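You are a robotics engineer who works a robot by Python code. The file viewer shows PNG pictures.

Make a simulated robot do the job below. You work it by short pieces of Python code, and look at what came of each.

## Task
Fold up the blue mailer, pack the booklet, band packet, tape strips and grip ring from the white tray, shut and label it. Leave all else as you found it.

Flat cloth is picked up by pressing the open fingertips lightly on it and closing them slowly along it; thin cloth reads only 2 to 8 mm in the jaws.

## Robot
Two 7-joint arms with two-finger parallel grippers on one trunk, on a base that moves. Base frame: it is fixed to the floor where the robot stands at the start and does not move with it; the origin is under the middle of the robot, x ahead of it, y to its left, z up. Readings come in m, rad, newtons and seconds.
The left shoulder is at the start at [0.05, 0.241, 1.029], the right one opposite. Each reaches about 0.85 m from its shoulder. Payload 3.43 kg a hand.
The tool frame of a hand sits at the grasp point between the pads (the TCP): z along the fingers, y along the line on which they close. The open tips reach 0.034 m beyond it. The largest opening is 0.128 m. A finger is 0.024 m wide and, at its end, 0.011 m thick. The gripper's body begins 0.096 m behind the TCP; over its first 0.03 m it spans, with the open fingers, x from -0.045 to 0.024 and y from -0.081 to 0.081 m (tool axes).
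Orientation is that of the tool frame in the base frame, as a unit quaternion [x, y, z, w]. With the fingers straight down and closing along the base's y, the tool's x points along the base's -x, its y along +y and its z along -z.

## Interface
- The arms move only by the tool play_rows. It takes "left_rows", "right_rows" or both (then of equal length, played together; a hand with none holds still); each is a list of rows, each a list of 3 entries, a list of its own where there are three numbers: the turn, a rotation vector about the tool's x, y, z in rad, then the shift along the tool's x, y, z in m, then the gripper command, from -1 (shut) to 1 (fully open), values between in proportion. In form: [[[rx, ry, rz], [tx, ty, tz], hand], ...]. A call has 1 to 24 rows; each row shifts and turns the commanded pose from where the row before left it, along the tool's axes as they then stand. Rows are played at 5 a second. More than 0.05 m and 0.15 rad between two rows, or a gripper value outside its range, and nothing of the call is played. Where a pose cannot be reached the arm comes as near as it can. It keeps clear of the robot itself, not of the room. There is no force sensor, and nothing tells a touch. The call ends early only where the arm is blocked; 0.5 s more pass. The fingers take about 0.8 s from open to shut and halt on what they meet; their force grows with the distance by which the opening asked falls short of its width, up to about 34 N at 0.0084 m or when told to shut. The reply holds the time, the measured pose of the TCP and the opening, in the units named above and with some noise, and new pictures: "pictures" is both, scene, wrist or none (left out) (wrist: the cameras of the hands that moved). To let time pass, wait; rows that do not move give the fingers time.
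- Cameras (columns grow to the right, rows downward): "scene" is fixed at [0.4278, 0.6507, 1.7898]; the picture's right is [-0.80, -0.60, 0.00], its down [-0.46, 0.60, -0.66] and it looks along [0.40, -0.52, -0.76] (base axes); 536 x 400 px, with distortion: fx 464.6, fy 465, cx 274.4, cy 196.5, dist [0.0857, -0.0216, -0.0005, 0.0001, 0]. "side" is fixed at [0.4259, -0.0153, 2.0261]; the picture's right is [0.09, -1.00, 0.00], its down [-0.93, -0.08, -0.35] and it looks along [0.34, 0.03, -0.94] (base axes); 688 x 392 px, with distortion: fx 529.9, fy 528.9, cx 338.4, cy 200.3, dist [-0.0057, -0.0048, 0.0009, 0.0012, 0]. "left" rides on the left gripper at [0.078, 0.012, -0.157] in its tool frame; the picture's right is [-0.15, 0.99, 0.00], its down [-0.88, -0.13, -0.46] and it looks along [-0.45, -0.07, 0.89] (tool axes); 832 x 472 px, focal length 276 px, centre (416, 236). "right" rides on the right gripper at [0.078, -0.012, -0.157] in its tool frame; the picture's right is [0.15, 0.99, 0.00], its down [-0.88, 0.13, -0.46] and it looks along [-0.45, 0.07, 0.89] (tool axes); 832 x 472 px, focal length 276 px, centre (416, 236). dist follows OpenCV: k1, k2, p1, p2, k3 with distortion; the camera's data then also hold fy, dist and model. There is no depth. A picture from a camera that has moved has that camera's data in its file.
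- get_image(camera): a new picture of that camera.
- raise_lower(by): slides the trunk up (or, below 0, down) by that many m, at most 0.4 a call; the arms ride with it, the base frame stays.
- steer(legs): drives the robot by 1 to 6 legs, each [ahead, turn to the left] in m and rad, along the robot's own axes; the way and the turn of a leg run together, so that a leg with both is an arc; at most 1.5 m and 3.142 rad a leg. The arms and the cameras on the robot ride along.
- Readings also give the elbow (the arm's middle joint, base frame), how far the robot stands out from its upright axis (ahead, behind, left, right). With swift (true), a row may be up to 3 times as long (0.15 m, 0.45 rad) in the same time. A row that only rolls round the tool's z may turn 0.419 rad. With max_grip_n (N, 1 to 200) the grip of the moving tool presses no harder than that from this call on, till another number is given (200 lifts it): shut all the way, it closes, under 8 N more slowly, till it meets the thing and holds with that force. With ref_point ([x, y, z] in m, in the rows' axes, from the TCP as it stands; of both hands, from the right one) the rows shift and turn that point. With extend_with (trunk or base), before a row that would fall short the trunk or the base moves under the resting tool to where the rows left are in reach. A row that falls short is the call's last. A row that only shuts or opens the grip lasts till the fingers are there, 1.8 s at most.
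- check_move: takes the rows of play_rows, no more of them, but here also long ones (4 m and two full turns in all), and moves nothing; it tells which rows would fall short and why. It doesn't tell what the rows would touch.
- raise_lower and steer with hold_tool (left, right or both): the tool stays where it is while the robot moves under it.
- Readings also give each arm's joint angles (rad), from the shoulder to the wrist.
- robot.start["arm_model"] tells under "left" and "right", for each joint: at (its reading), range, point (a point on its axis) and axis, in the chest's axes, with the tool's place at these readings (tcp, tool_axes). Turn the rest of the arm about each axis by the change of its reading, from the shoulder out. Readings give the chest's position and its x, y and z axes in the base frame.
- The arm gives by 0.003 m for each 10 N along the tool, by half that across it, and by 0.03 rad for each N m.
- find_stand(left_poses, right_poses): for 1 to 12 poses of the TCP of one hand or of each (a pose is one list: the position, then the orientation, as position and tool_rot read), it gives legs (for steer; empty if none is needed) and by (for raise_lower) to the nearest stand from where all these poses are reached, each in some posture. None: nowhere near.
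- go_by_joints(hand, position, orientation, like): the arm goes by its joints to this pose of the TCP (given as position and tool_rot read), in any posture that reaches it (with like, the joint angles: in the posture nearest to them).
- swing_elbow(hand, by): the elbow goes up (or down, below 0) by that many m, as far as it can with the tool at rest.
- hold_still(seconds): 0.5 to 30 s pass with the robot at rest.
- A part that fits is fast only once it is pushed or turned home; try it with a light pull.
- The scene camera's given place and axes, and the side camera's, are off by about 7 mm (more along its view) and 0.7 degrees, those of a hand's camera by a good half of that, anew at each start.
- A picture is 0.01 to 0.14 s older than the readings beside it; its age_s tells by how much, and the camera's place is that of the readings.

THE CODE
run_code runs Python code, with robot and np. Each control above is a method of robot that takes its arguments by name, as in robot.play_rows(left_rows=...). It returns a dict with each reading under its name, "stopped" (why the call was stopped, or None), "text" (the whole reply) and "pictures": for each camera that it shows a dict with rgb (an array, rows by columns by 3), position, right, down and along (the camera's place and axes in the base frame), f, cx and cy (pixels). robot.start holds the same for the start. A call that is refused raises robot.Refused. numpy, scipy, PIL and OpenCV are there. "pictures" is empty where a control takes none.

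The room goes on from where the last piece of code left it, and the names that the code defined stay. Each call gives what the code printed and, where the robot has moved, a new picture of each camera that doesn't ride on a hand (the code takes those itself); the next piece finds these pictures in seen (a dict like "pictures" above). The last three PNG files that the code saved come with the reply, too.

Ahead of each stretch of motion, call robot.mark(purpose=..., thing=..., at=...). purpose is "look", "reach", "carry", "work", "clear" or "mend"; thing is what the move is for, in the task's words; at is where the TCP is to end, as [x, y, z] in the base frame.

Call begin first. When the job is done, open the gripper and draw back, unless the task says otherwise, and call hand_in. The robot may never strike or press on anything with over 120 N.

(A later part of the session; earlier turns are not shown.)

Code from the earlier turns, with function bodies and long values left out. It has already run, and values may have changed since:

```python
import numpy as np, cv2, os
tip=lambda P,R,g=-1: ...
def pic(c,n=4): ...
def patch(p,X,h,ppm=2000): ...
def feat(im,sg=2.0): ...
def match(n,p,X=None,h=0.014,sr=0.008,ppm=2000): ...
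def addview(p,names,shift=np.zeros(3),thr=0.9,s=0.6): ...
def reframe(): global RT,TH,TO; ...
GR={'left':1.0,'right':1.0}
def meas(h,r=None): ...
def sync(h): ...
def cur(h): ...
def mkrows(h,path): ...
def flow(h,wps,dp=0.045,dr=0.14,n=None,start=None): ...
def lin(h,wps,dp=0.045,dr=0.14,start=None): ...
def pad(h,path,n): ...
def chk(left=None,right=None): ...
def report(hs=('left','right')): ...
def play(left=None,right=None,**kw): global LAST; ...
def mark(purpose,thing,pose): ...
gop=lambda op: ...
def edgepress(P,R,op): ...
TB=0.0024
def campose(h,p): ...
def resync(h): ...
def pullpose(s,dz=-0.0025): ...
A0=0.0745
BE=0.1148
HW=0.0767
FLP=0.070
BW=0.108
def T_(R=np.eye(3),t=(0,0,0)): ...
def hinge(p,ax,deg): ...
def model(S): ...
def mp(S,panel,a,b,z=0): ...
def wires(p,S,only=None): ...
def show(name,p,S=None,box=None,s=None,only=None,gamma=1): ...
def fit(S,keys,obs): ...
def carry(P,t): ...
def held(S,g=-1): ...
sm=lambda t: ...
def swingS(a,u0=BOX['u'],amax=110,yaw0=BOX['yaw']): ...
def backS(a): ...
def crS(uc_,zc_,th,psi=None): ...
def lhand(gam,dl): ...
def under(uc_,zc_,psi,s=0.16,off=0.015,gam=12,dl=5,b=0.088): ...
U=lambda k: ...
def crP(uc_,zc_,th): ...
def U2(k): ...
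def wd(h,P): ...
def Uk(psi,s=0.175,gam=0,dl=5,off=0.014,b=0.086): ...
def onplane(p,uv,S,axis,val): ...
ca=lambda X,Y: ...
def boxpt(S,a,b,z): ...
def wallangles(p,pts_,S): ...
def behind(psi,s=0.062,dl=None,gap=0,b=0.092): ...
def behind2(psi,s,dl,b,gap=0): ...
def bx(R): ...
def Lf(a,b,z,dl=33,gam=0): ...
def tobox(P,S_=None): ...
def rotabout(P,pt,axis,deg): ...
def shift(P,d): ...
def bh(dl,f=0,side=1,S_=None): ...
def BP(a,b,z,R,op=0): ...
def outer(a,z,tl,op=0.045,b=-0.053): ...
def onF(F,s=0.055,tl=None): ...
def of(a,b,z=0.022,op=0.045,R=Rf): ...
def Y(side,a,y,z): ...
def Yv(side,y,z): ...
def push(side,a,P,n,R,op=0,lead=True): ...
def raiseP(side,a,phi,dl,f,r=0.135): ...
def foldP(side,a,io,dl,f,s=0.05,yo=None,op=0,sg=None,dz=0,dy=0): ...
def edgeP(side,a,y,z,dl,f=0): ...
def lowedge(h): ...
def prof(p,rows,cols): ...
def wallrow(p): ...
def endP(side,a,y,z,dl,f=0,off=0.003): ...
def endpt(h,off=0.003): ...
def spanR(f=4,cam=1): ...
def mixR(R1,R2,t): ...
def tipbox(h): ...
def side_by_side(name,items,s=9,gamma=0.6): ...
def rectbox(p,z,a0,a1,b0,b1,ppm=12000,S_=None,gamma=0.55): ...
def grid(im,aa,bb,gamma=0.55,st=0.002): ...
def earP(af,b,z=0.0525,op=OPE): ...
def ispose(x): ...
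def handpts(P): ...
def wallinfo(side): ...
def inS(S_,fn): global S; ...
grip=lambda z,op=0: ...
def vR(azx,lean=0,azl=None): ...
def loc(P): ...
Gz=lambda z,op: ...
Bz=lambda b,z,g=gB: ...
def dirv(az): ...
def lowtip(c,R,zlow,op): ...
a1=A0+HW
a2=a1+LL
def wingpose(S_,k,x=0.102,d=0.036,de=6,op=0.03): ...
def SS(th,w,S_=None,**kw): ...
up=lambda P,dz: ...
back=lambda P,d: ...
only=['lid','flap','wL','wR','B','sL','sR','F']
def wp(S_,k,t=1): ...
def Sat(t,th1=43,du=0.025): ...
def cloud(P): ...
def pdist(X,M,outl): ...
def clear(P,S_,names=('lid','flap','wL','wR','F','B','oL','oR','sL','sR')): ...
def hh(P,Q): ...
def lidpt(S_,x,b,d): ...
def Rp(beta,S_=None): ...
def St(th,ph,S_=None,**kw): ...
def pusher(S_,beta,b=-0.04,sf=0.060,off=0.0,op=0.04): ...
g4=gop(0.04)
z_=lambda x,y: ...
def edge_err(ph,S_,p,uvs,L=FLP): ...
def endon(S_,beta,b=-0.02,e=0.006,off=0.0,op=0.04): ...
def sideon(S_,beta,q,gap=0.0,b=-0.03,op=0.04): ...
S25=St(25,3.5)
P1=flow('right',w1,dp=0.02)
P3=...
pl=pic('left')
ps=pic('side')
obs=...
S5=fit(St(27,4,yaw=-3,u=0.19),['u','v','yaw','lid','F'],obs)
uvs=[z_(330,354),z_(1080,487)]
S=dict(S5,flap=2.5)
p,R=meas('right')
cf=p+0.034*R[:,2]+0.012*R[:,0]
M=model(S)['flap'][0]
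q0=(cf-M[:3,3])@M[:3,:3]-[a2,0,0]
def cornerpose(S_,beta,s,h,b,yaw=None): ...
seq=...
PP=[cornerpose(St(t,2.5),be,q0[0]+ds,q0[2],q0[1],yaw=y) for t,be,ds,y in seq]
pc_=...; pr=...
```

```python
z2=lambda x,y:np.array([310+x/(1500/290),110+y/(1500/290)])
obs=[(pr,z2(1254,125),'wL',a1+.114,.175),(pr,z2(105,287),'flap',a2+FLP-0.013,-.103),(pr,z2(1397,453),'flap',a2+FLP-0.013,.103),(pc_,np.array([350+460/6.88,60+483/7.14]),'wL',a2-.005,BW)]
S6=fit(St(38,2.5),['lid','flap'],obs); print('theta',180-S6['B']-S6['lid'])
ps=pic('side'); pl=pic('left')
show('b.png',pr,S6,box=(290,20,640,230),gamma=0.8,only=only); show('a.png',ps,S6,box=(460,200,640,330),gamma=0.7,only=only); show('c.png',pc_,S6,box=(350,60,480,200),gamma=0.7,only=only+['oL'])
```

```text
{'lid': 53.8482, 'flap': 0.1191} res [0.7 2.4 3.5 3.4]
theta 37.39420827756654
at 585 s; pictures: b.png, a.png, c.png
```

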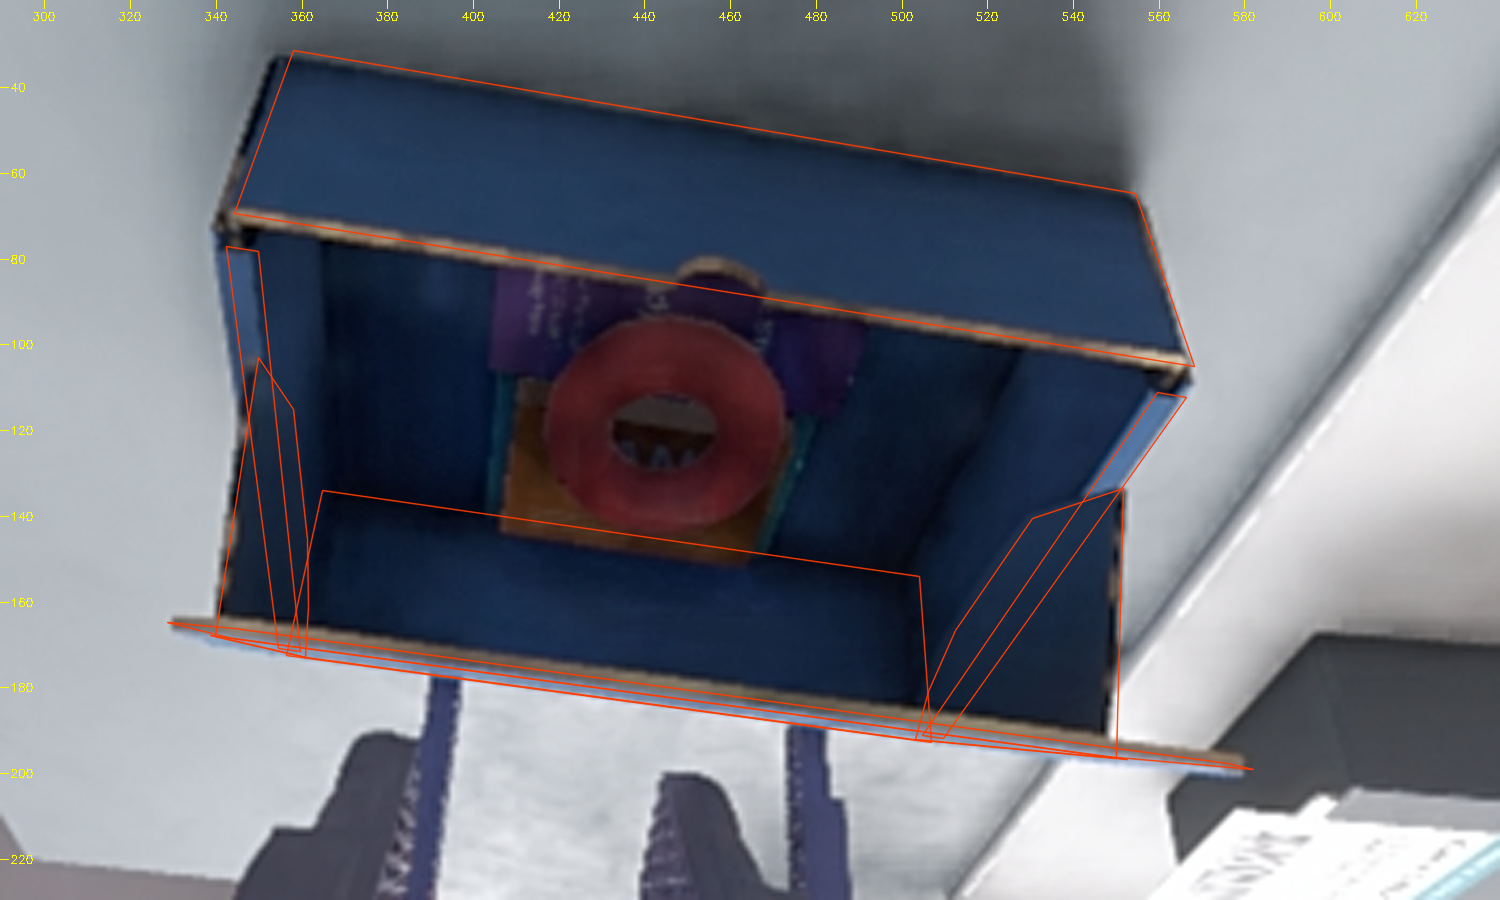

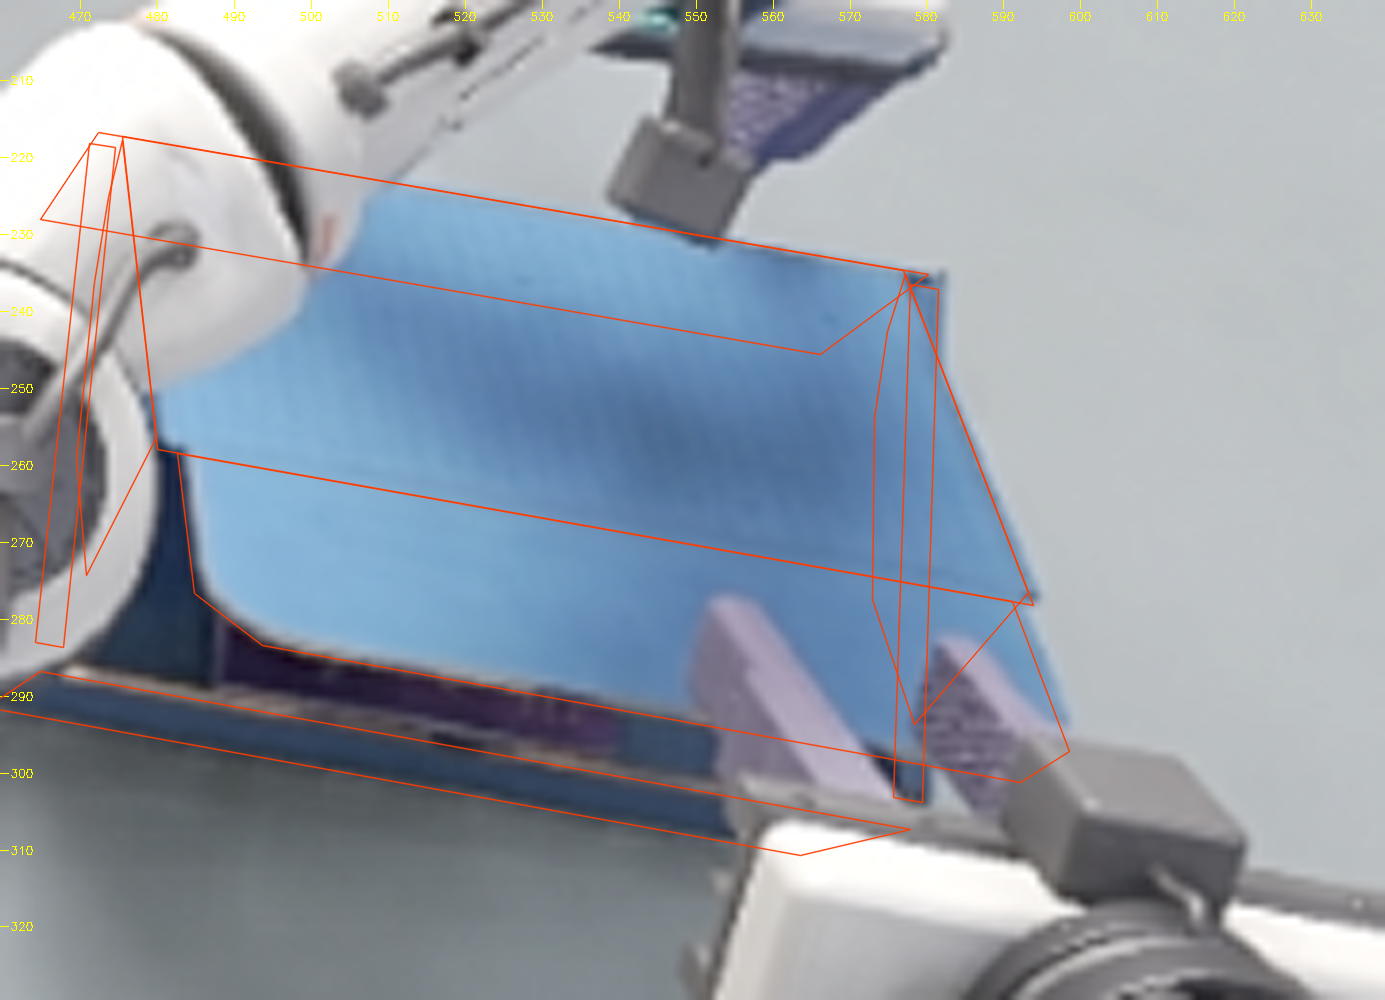

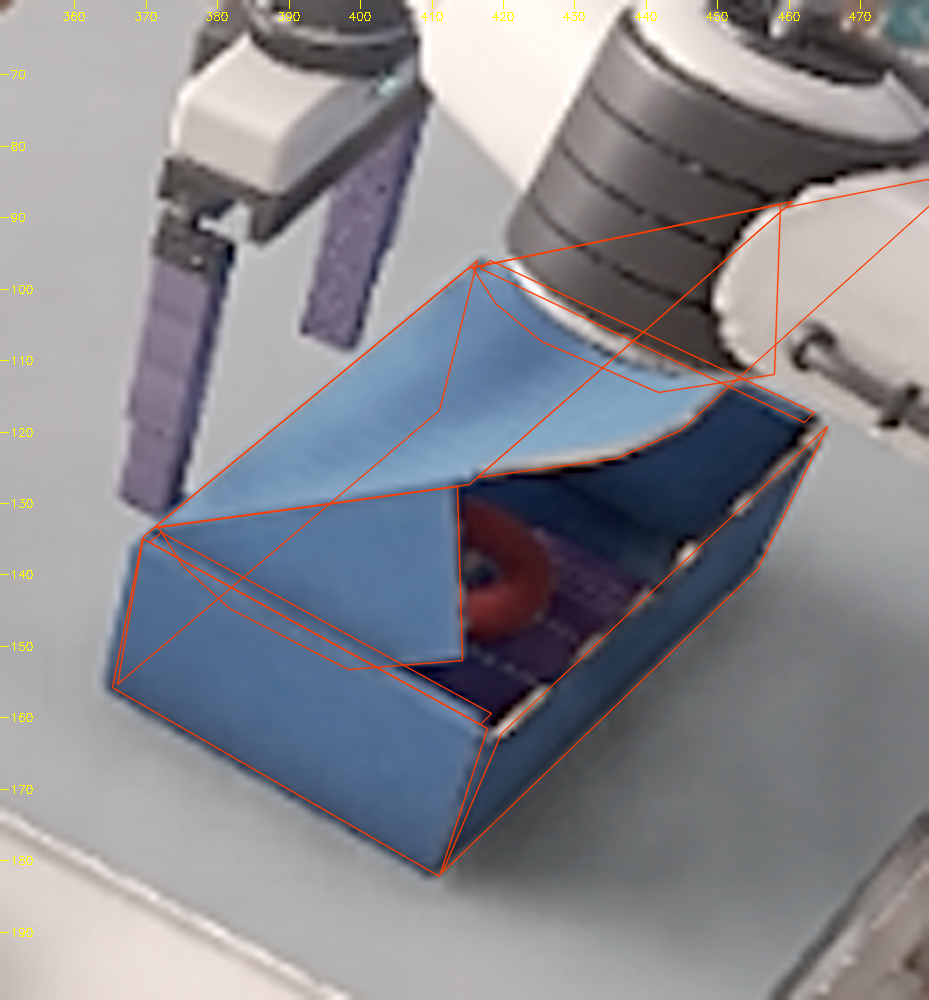

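```python
S=dict(S6,flap=0.3); Sb=dict(S,u=0.1991,yaw=0.88)
def mixS(A,B,t): return {k:A[k]+(B[k]-A[k])*t for k in A}
bb=-0.025
A1=endon(St(37.4,0.3),53.5,b=-0.03,e=0.005,off=0.008)
pre=flow('right',[A1],dp=0.015)
print(clear(cur('right'),S),[clear(p,S) for p in pre])
seq=[(0.0,37.3,0.3,53,0.001),(0.35,36.9,2,52.5,0),(0.7,36.4,4,52,0),(1,36,7,51.5,0),(1,36.5,18,51,0),(1,38,29,50,0),(1,39.5,40,49,0),(1,41,50,48,0),(1,42,60,47,0)]
PP=[endon(St(t,p,mixS(S,Sb,m)),be,b=-0.03,e=0.005,off=o) for m,t,p,be,o in seq]
print([tobox(P[0]+0.034*P[1][:,2],Sb).round(3).tolist() for P in pre+PP])
if chk(right=pre+PP):
    mark('work','tuck flap of the blue mailer',endon(St(22,104,Sb),75,b=-0.03))
    play(right=pre+PP)
    Sx=St(42,60,Sb); pr=pic('right'); pc_=pic('scene')
    show('b.png',pr,Sx,box=(290,60,640,290),gamma=0.8,only=only); show('a.png',pc_,Sx,box=(350,60,480,200),gamma=0.7,only=only+['oL'])
```

```text
flap 16 ['flap 10', 'flap 7']
[[-0.099, -0.027, 0.225], [-0.105, -0.025, 0.219], [-0.101, -0.025, 0.214], [-0.098, -0.027, 0.21], [-0.097, -0.028, 0.206], [-0.096, -0.03, 0.202], [-0.101, -0.03, 0.192], [-0.101, -0.03, 0.183], [-0.1, -0.03, 0.175], [-0.097, -0.03, 0.168], [-0.093, -0.03, 0.159]]
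check(11 rows): every row is in reach
NOTE None ["right joints allow a turn about the tool's z of: [0.873, -5.411]"]
t 587.6 chest [-0.2776  0.3197  0.3575]
right tcp [0.0793 0.2917 0.1853] tip [0.1022 0.2923 0.1602] err mm [-4.   0.8  1.6] rot [0.006 0.012 0.004] open 0.0392 q [2.157, 0.122, -1.92, 2.426, 1.19, -1.452, 2.363]
at 588 s; pictures: scene, side, b.png, a.png
```

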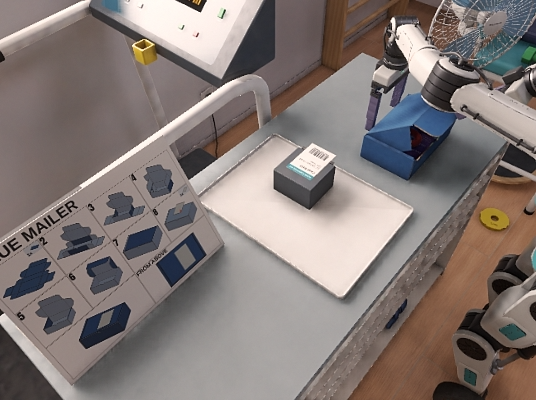

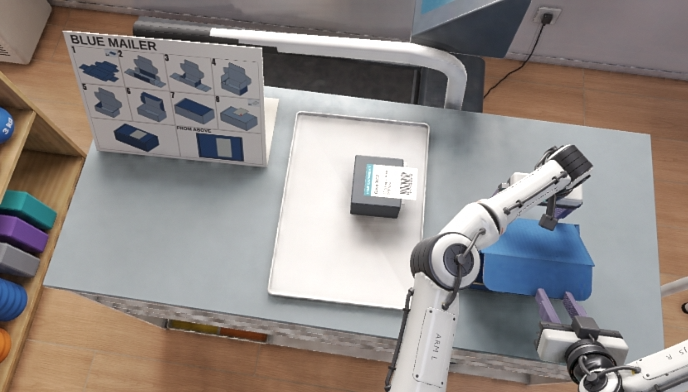

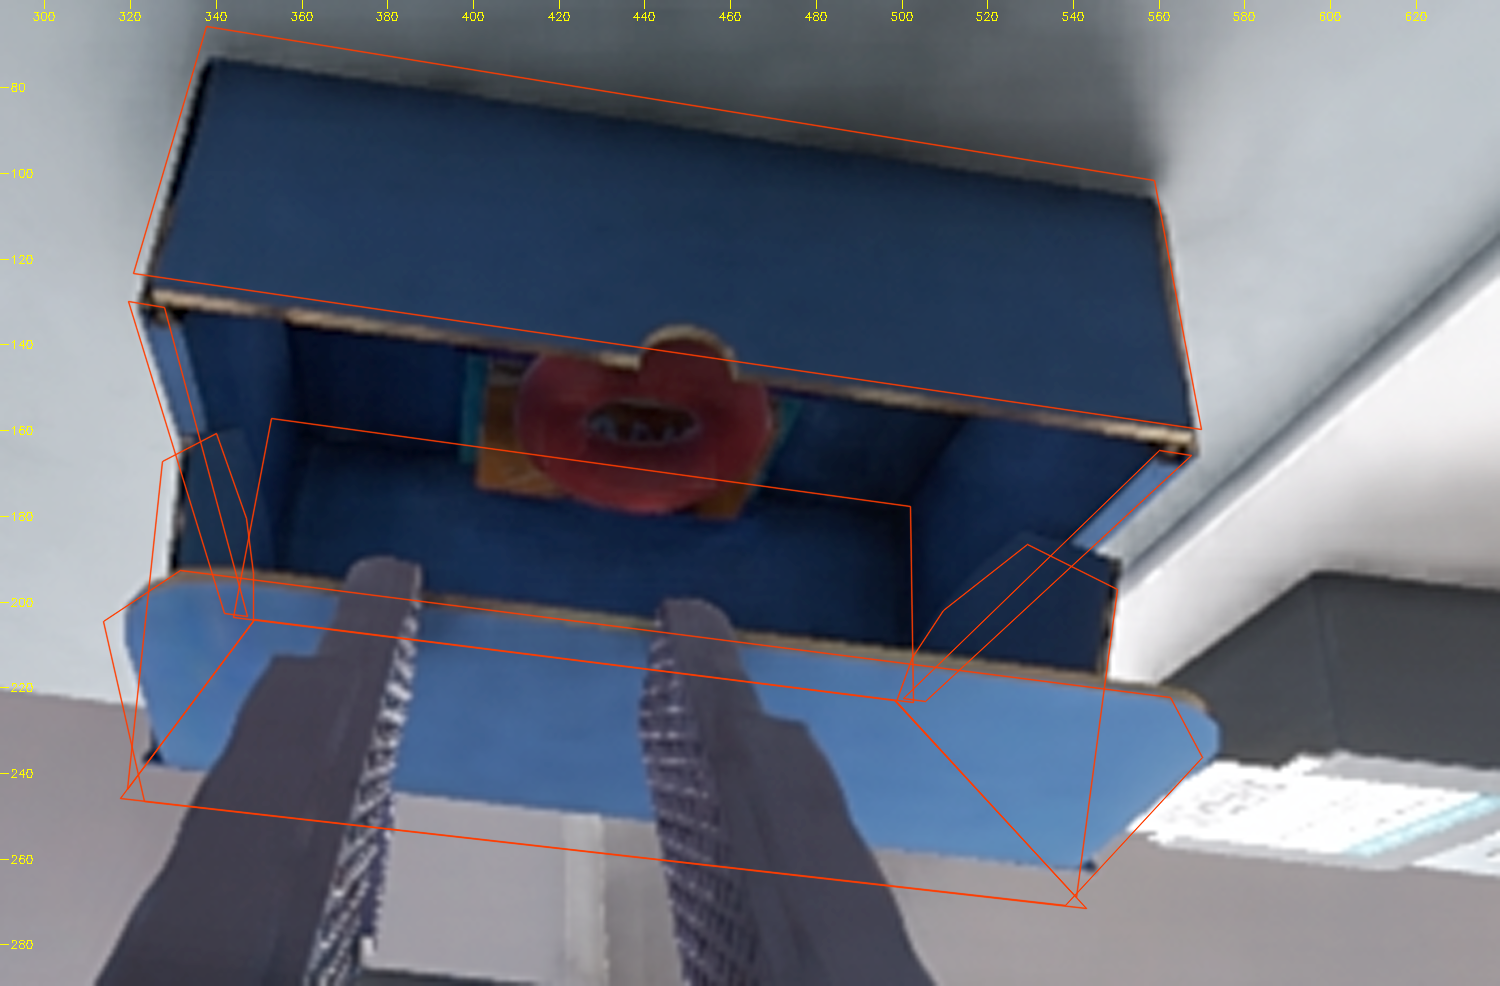

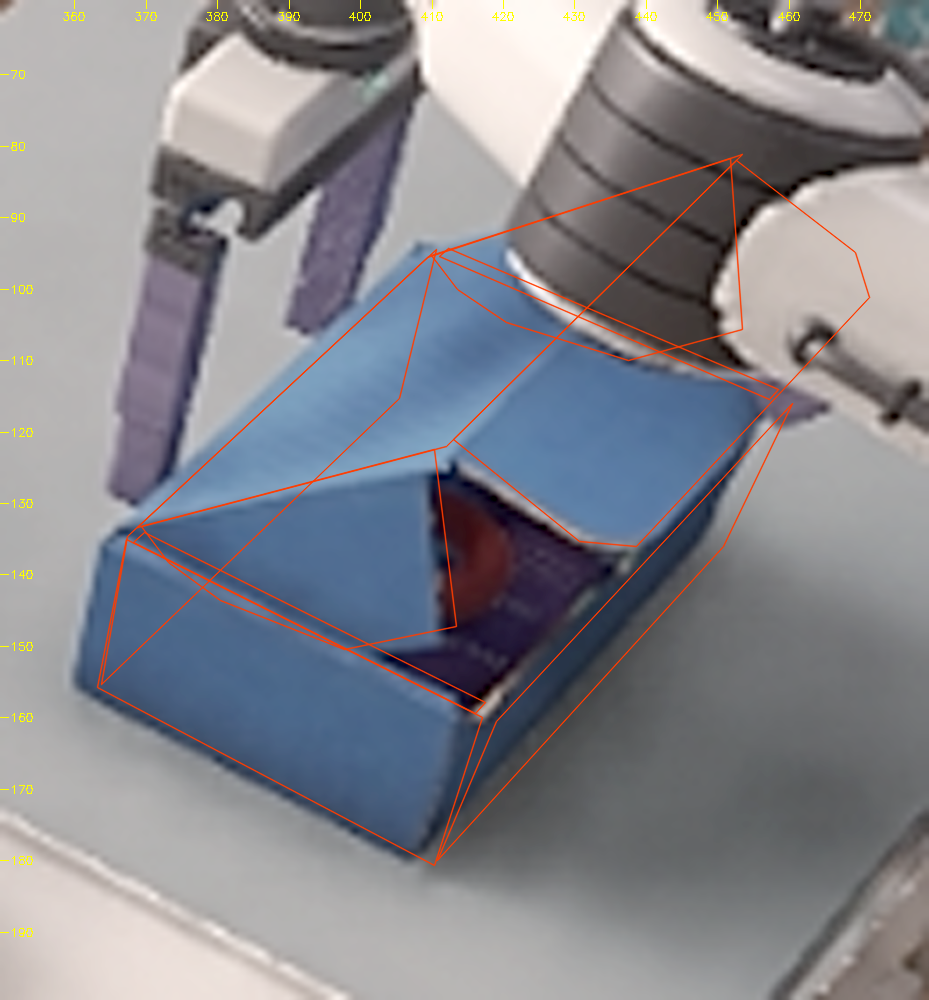

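```python
pl=pic('left')
r=robot.get_image(camera='left'); print([k for k in r.keys()][:20])
z3=lambda x,y:np.array([290+x/(1500/350),60+y/(1500/350)])
obs=[(pr,z3(146,760),'lid',a2,-BW),(pr,z3(1096,868),'lid',a2,BW),(pr,z3(150,297),'F',-A0-HW,-BE),(pr,z3(1194,440),'F',-A0-HW,BE),(pr,z3(210,60),'F',-A0,-0.1155),(pr,z3(1156,200),'F',-A0,0.1155),
     (pr,z3(1119,560),'wL',a1+.114,.175)]
S7=fit(dict(Sx,u=0.204),['u','v','yaw','lid','F'],obs); print('theta',180-S7['B']-S7['lid'])
uvs=[z3(280,582),z3(1000,670)]
for ph in range(40,66,3): print(ph,round(float(edge_err(ph,S7,pr,uvs)),1),end='; ')
show('c.png',pl,S7,box=(200,120,640,300),gamma=0.7,only=only)
```

```text
['stopped', 'text', 'taken', 'pictures']
{'u': 0.206, 'v': 0.3263, 'yaw': 1.6798, 'lid': 53.7604, 'F': 85.6198} res [0.9 0.5 0.4 0.7 1.7 1.  1.2]
theta 37.481999837801894
40 -10.2; 43 -5.8; 46 -1.6; 49 2.4; 52 6.1; 55 9.6; 58 12.9; 61 15.8; 64 18.5;
at 588 s; pictures: c.png
```

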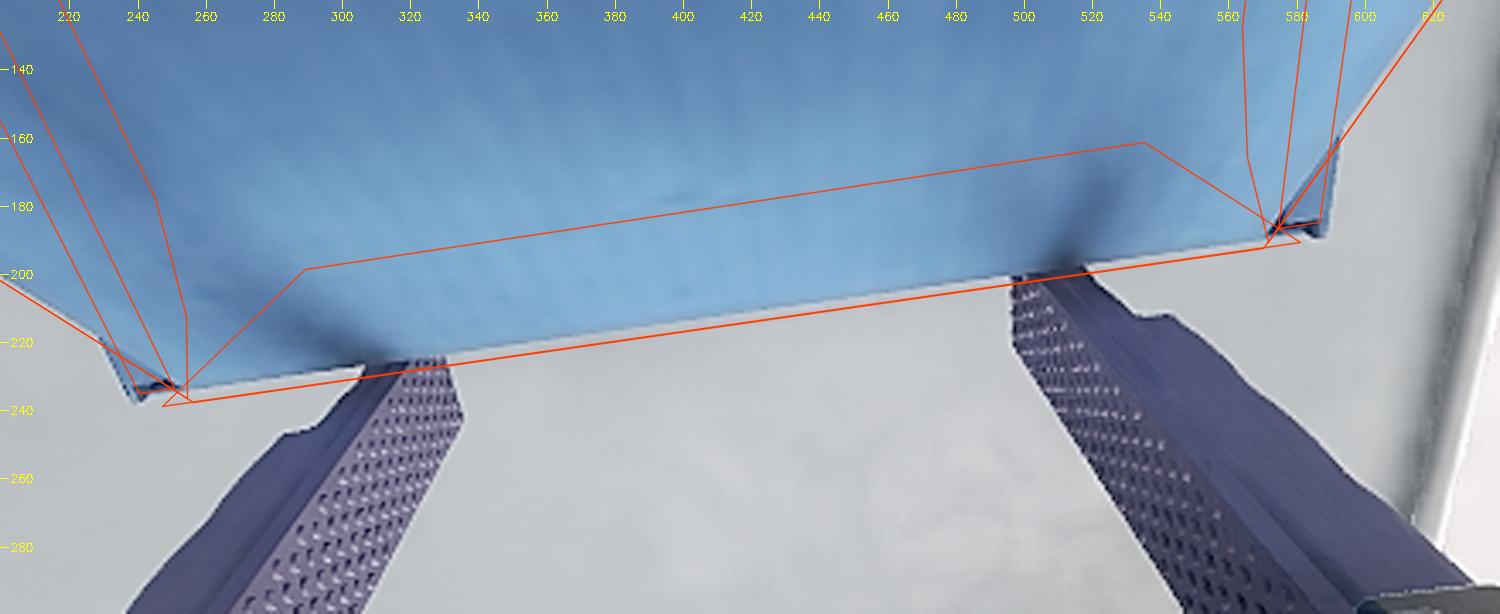

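```python
S8=fit(dict(S7,B=90.5,lid=S7['lid']-2),['u','v','yaw','lid','F'],obs); print('theta',180-S8['B']-S8['lid'])
for ph in range(44,60,2): print(ph,round(float(edge_err(ph,S8,pr,uvs)),1),end='; ')
ph8=min(np.arange(44,60,0.5),key=lambda x:abs(edge_err(x,S8,pr,uvs))); S8['flap']=ph8
p,R=meas('right'); e_=mp(S8,'flap',a2+FLP,-0.033,-TB/2)-(p+0.034*R[:,2]); print('edge in tip frame',(e_@R).round(4))
S=dict(S8,u=S8['u']-0.001,yaw=1.3)
seq=[(40,60,46),(41,68,44),(42,76,42),(42.3,84,40.5),(42.3,92,40),(41.5,99,44),(40,106,49)]
PP=[shift(endon(St(t,p_),be,b=-0.033,e=0.005),[0.002,0,-0.001]) for t,p_,be in seq]
print([tobox(P[0]+0.034*P[1][:,2]).round(3).tolist() for P in [cur('right')]+PP])
ok=chk(right=PP)
```

```text
{'u': 0.2065, 'v': 0.3261, 'yaw': 1.5853, 'lid': 51.7315, 'F': 85.2168} res [1.6 1.1 0.2 0.5 1.7 1.5 0.6]
theta 37.768549595649844
44 -4.7; 46 -1.9; 48 0.8; 50 3.5; 52 6.0; 54 8.4; 56 10.6; 58 12.8; edge in tip frame [ 0.0062 -0.0021  0.0003]
[[-0.1, -0.033, 0.159], [-0.096, -0.033, 0.152], [-0.091, -0.033, 0.146], [-0.086, -0.033, 0.141], [-0.08, -0.033, 0.134], [-0.073, -0.033, 0.127], [-0.069, -0.033, 0.122], [-0.066, -0.033, 0.116]]
check(7 rows): every row is in reach
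at 588 s; pictures: scene, side
```

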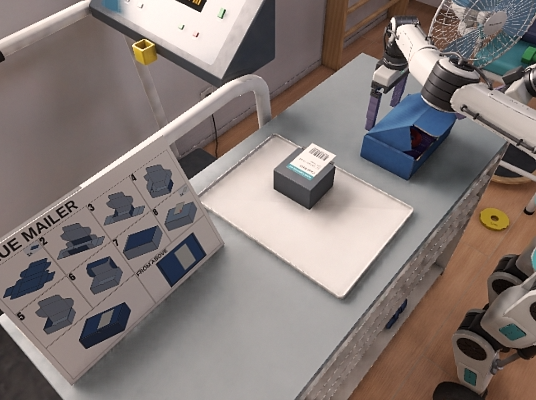

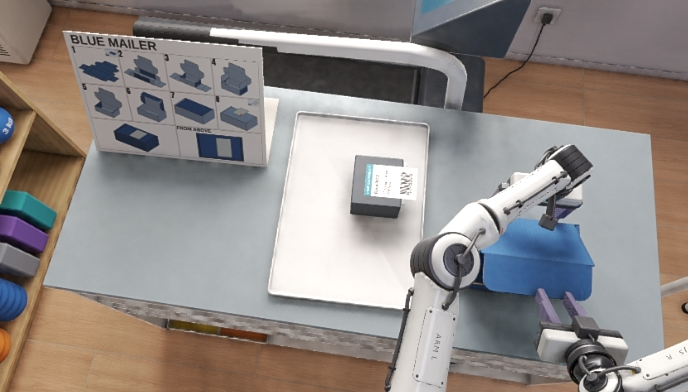

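```python
play(right=PP)
Sx=St(40,106); pr=pic('right'); pc_=pic('scene'); ps=pic('side')
show('b.png',pr,Sx,box=(290,80,640,320),gamma=0.8,only=only); show('a.png',pc_,Sx,box=(350,60,480,200),gamma=0.7,only=only+['oL']); show('c.png',ps,Sx,box=(460,200,640,330),gamma=0.7,only=only)
```

```text
NOTE None ["right joints allow a turn about the tool's z of: [1.222, -2.793]"]
t 589.4 chest [-0.277   0.3193  0.3565]
right tcp [0.1157 0.2926 0.1412] tip [0.1379 0.2931 0.1154] err mm [-2.5  1.5 -0.3] rot [ 0.002  0.004 -0.   ] open 0.0395 q [2.077, 0.129, -2.082, 2.323, 1.042, -1.339, 2.313]
at 589 s; pictures: scene, side, b.png, a.png, c.png
```

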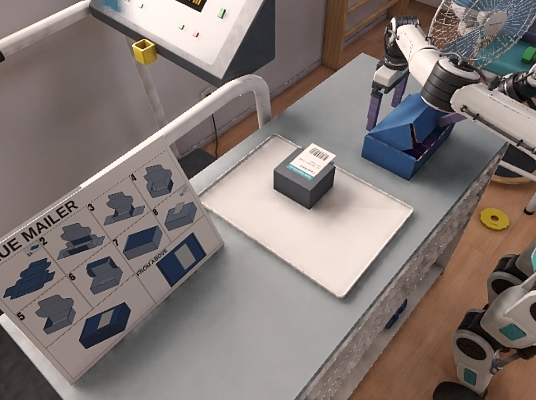

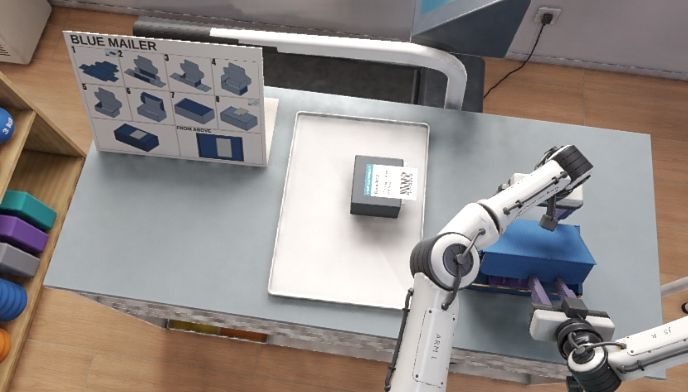

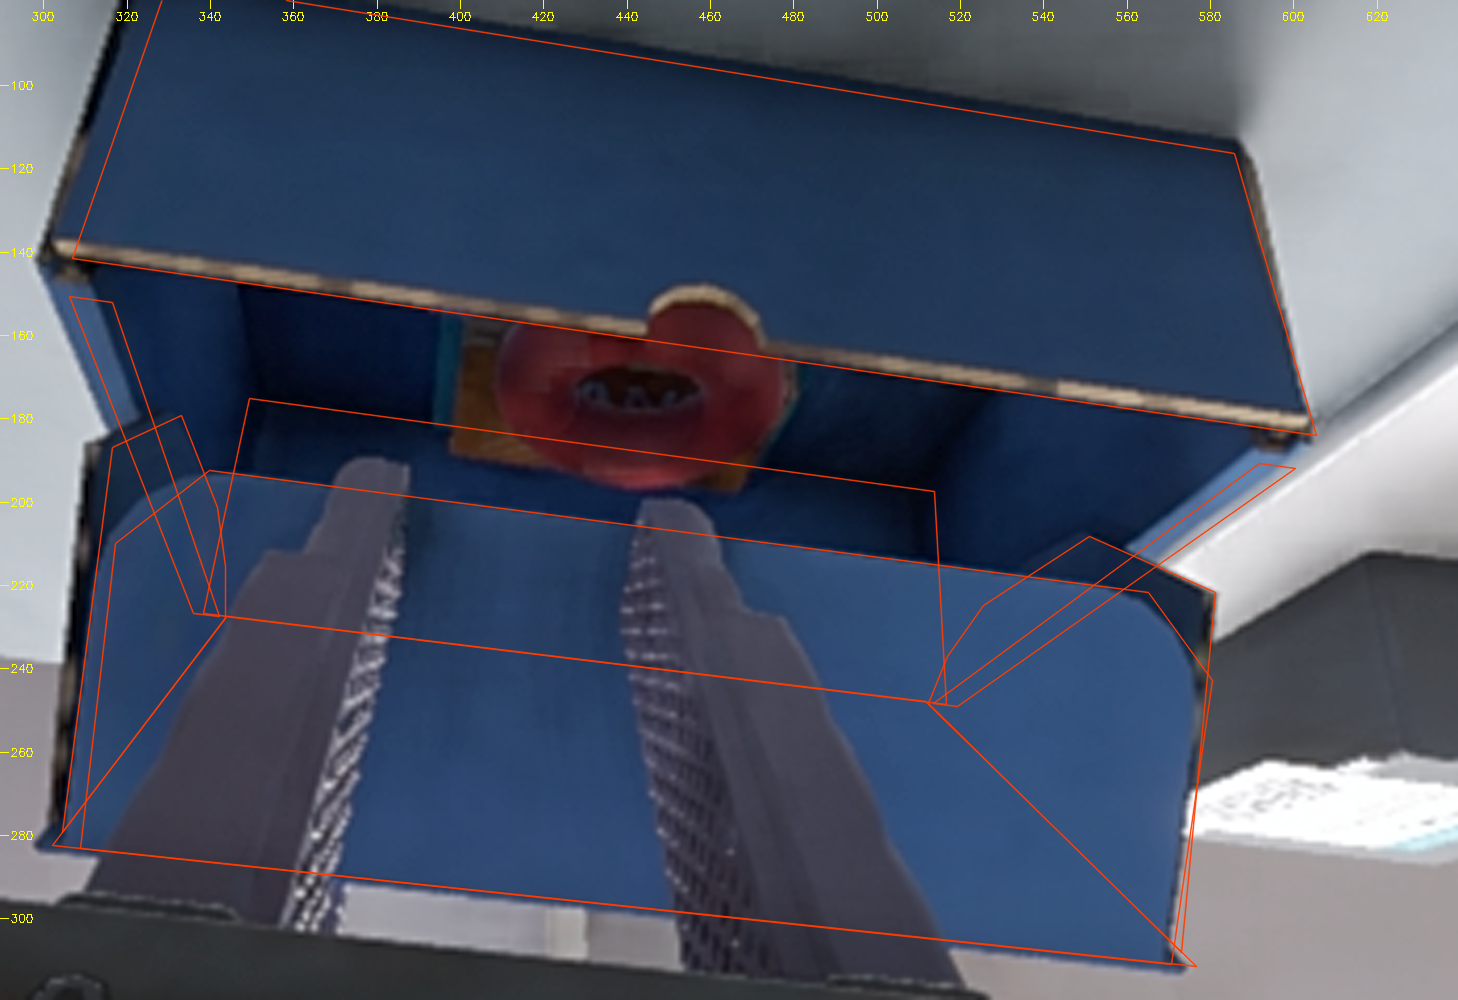

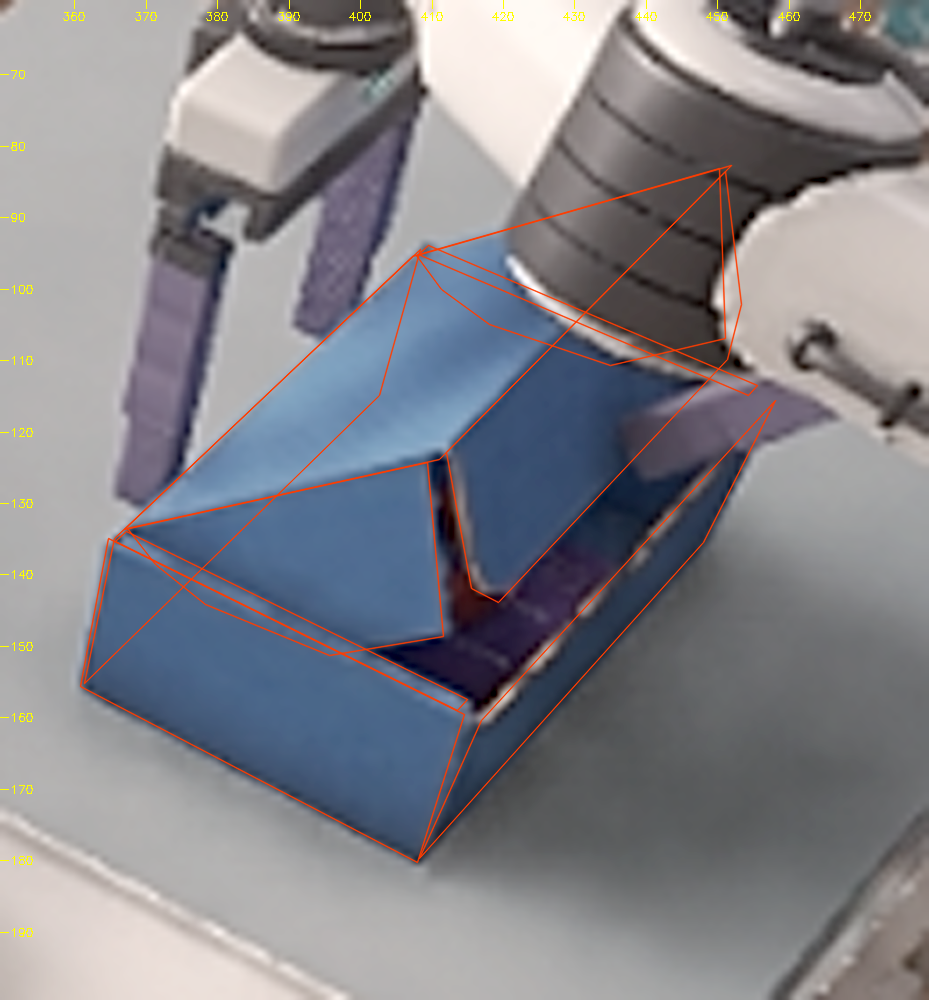

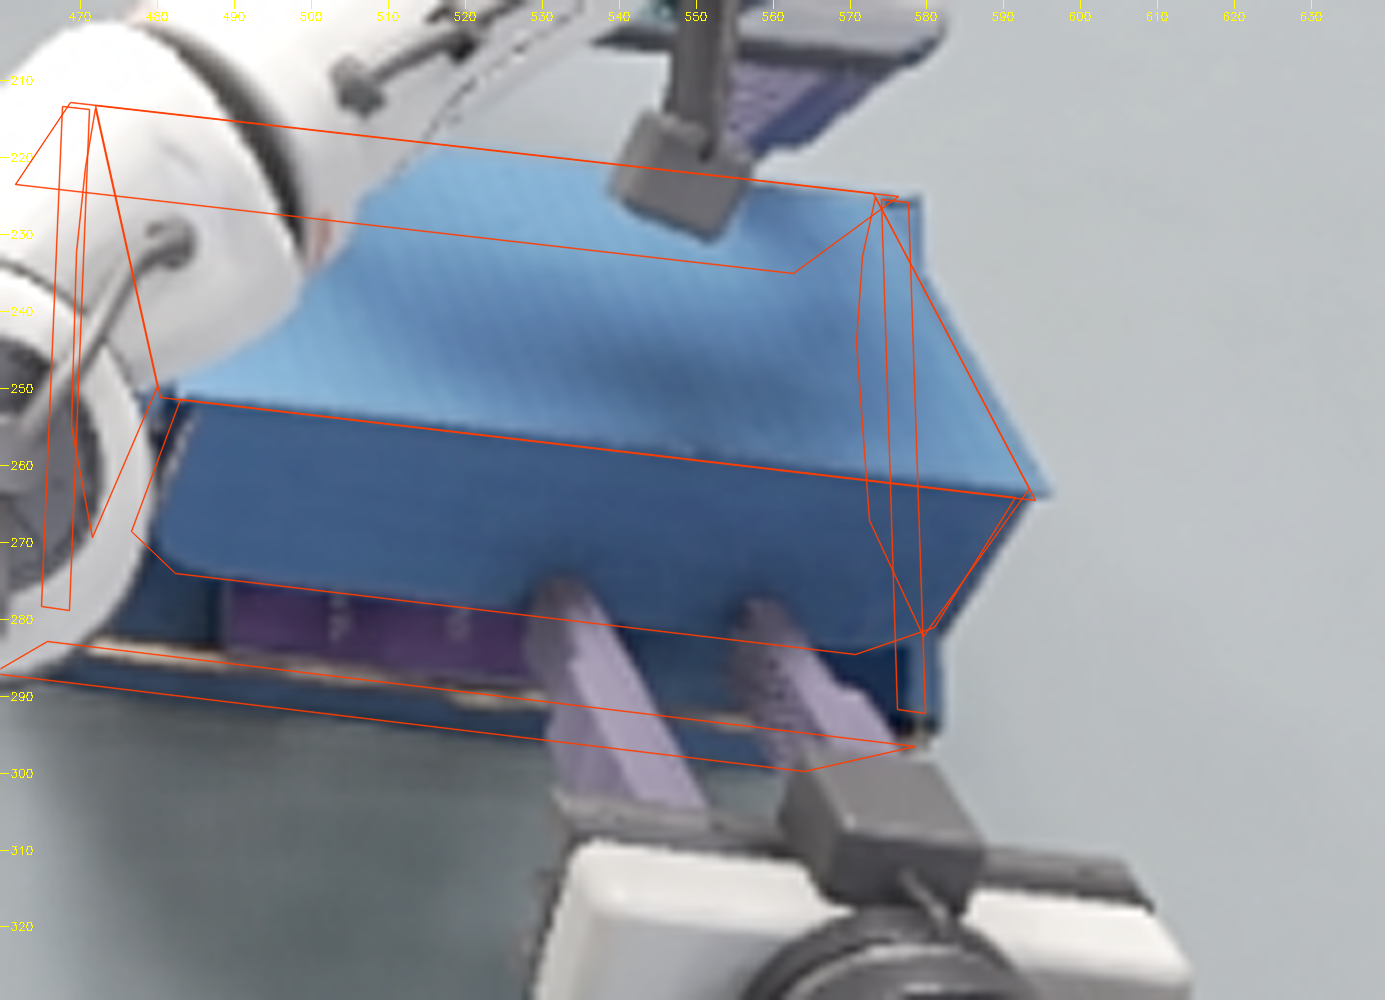

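```python
S=dict(S,v=0.3245)
seq=[(36.5,106,56),(33,106,62),(29.5,106,68),(26,105.5,73),(22.7,104.5,77)]
PP=[shift(endon(St(t,p_),be,b=-0.0315,e=0.005),[0.002,0,-0.0005]) for t,p_,be in seq]
print([clear(P,St(t,p_),('F',)) for P,(t,p_,b) in zip(PP,seq)],[hh(P,cur('left')) for P in PP],tobox(mp(St(22.7,104.5),'flap',a2+FLP,0)))
if chk(right=PP):
    play(right=PP)
    Sx=St(22.7,104.5); pr=pic('right'); pc_=pic('scene'); ps=pic('side')
    show('b.png',pr,Sx,box=(250,110,660,320),gamma=0.8,only=only); show('a.png',pc_,Sx,box=(350,60,480,200),gamma=0.7,only=only+['oL'])
```

```text
['F 24', 'F 18', 'F 12', 'F 7', 'F 2'] [80, 68, 56, 45, 37] [-0.0695 -0.      0.0644]
check(5 rows): every row is in reach
NOTE None ["right joints allow a turn about the tool's z of: [1.222, -4.712]"]
t 590.9 chest [-0.2767  0.3187  0.3562]
right tcp [0.1195 0.2925 0.1143] tip [0.1272 0.2929 0.0812] err mm [-1.5  1.5  1. ] rot [0.004 0.    0.004] open 0.0397 q [1.983, 0.284, -2.012, 2.023, 1.567, -1.141, 1.702]
at 591 s; pictures: scene, side, b.png, a.png
```

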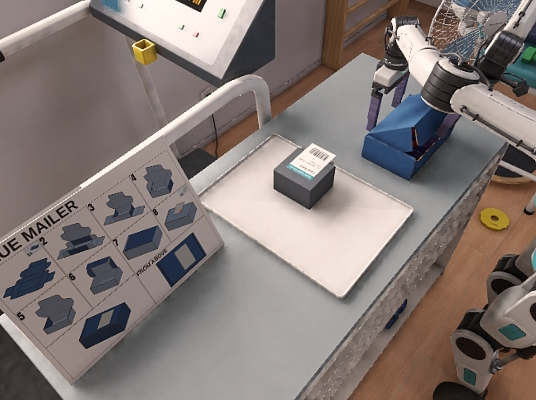

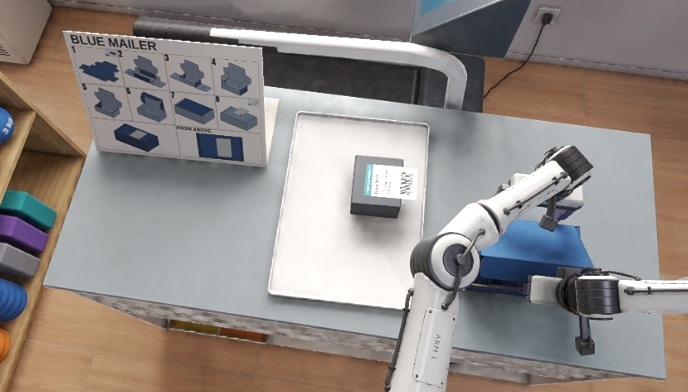

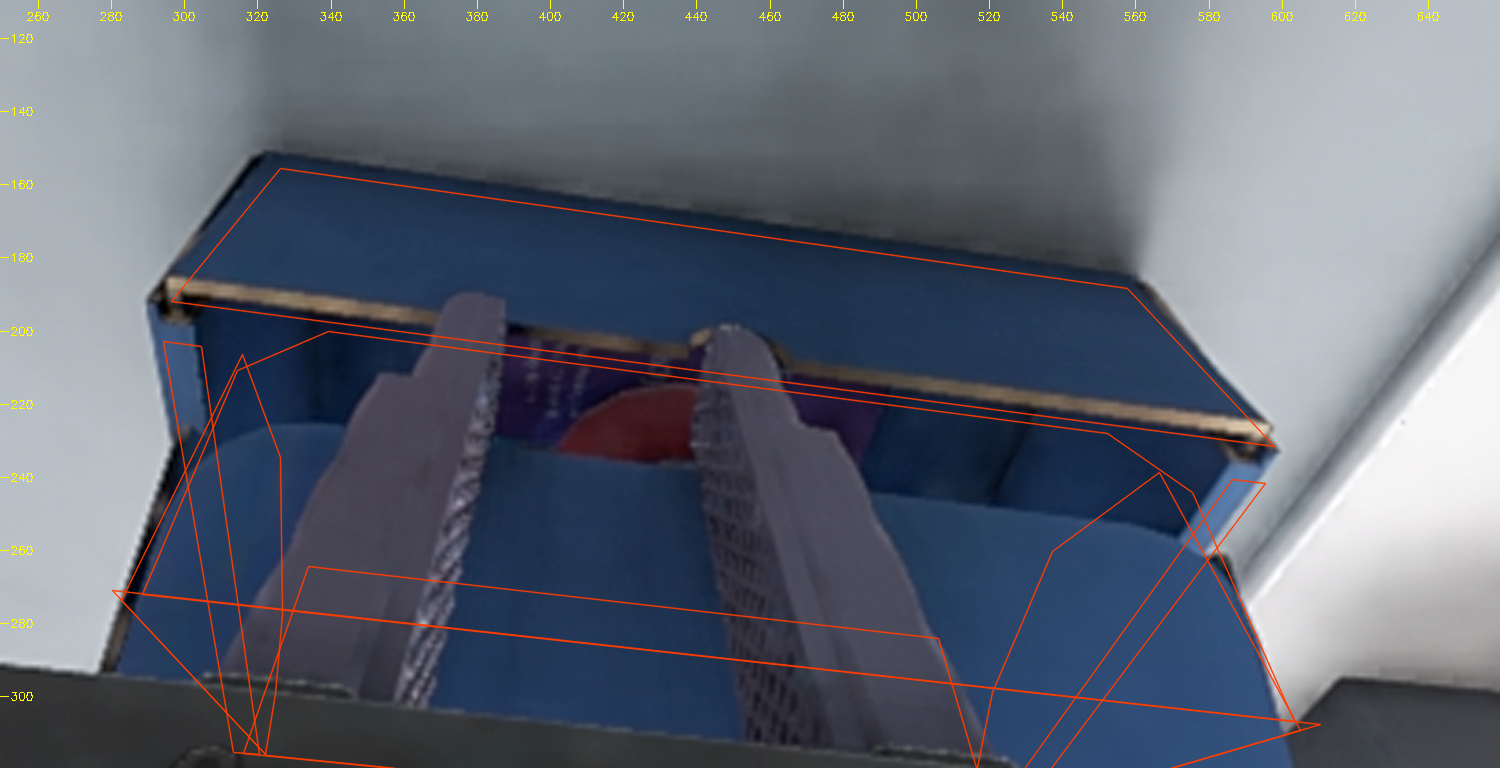

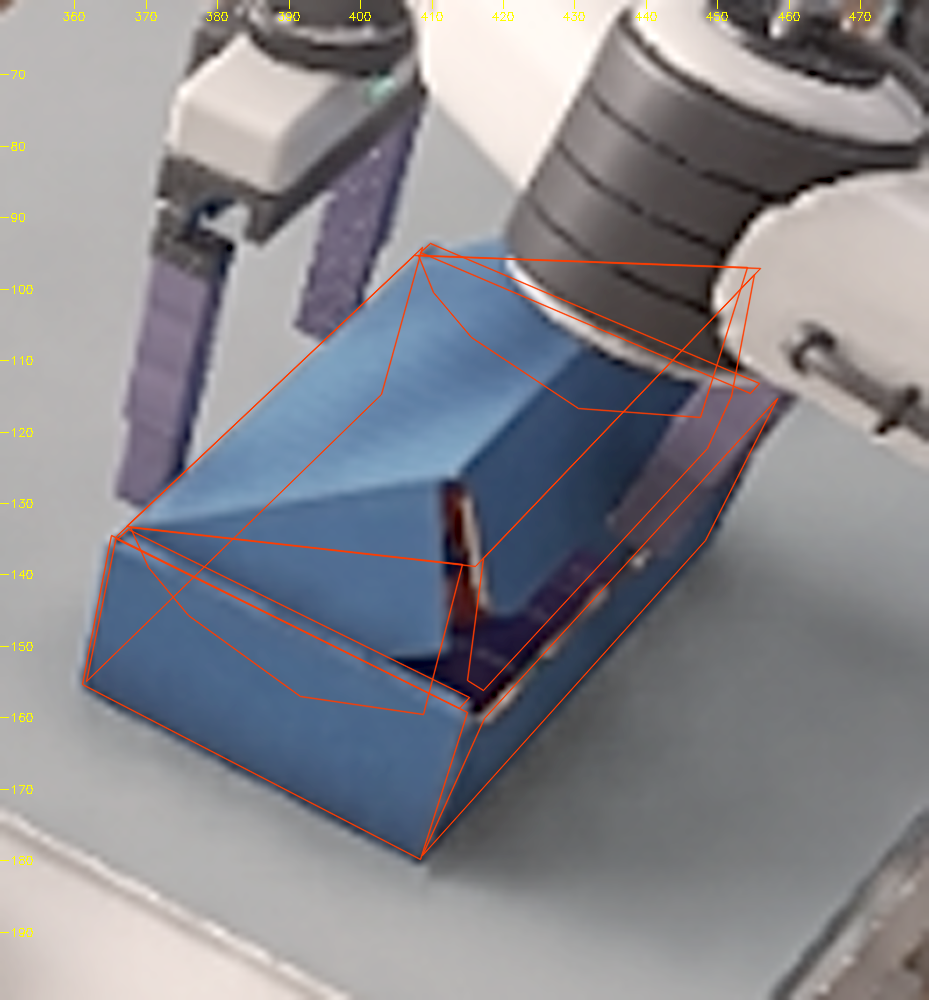

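```python
z4=lambda x,y:np.array([250+x/(1500/410),110+y/(1500/410)])
obs=[(pr,z4(165,284),'F',-A0-HW,-BE),(pr,z4(1271,430),'F',-A0-HW,BE),(pr,z4(265,152),'F',-A0,-0.1155),(pr,z4(1140,277),'F',-A0,0.1155),
     (pr,z4(1225,556),'wL',a1+.114,.175),(pr,z4(180,428),'wR',a1+.114,-.175)]
S9=fit(St(36.5,102),['u','v','yaw','lid','F'],obs); print('theta',180-S9['B']-S9['lid'])
uvs=[z4(340,426),z4(1060,512)]
ph9=min(np.arange(90,115,0.5),key=lambda x:abs(edge_err(x,S9,pr,uvs))); S9['flap']=ph9; print(ph9,tobox(mp(S9,'flap',a2+FLP,0),S9),tobox(mp(S9,'F',-A0-HW,0,TB/2),S9))
p,R=meas('right'); print(clear((p,R,GR['right']),S9),[tobox(p+0.034*R[:,2]+s*0.012*R[:,0],S9).round(4) for s in (1,-1)])
pl=pic('left')
show('b.png',pr,S9,box=(250,110,660,320),gamma=0.8,only=only); show('a.png',pc_,S9,box=(350,60,480,200),gamma=0.7,only=only+['oL']); show('c.png',pl,S9,box=(200,120,640,300),gamma=0.7,only=only)
```

```text
{'u': 0.2014, 'v': 0.3232, 'yaw': 1.3145, 'lid': 52.3739, 'F': 85.9383} res [1.  1.4 1.4 2.3 0.1 0.4]
theta 37.12609916844134
102.5 [-0.0705 -0.      0.1015] [-0.0787  0.      0.0778]
flap -1 [array([-0.0866, -0.0287,  0.0785]), array([-0.0632, -0.0286,  0.0839])]
at 591 s; pictures: b.png, a.png, c.png
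```

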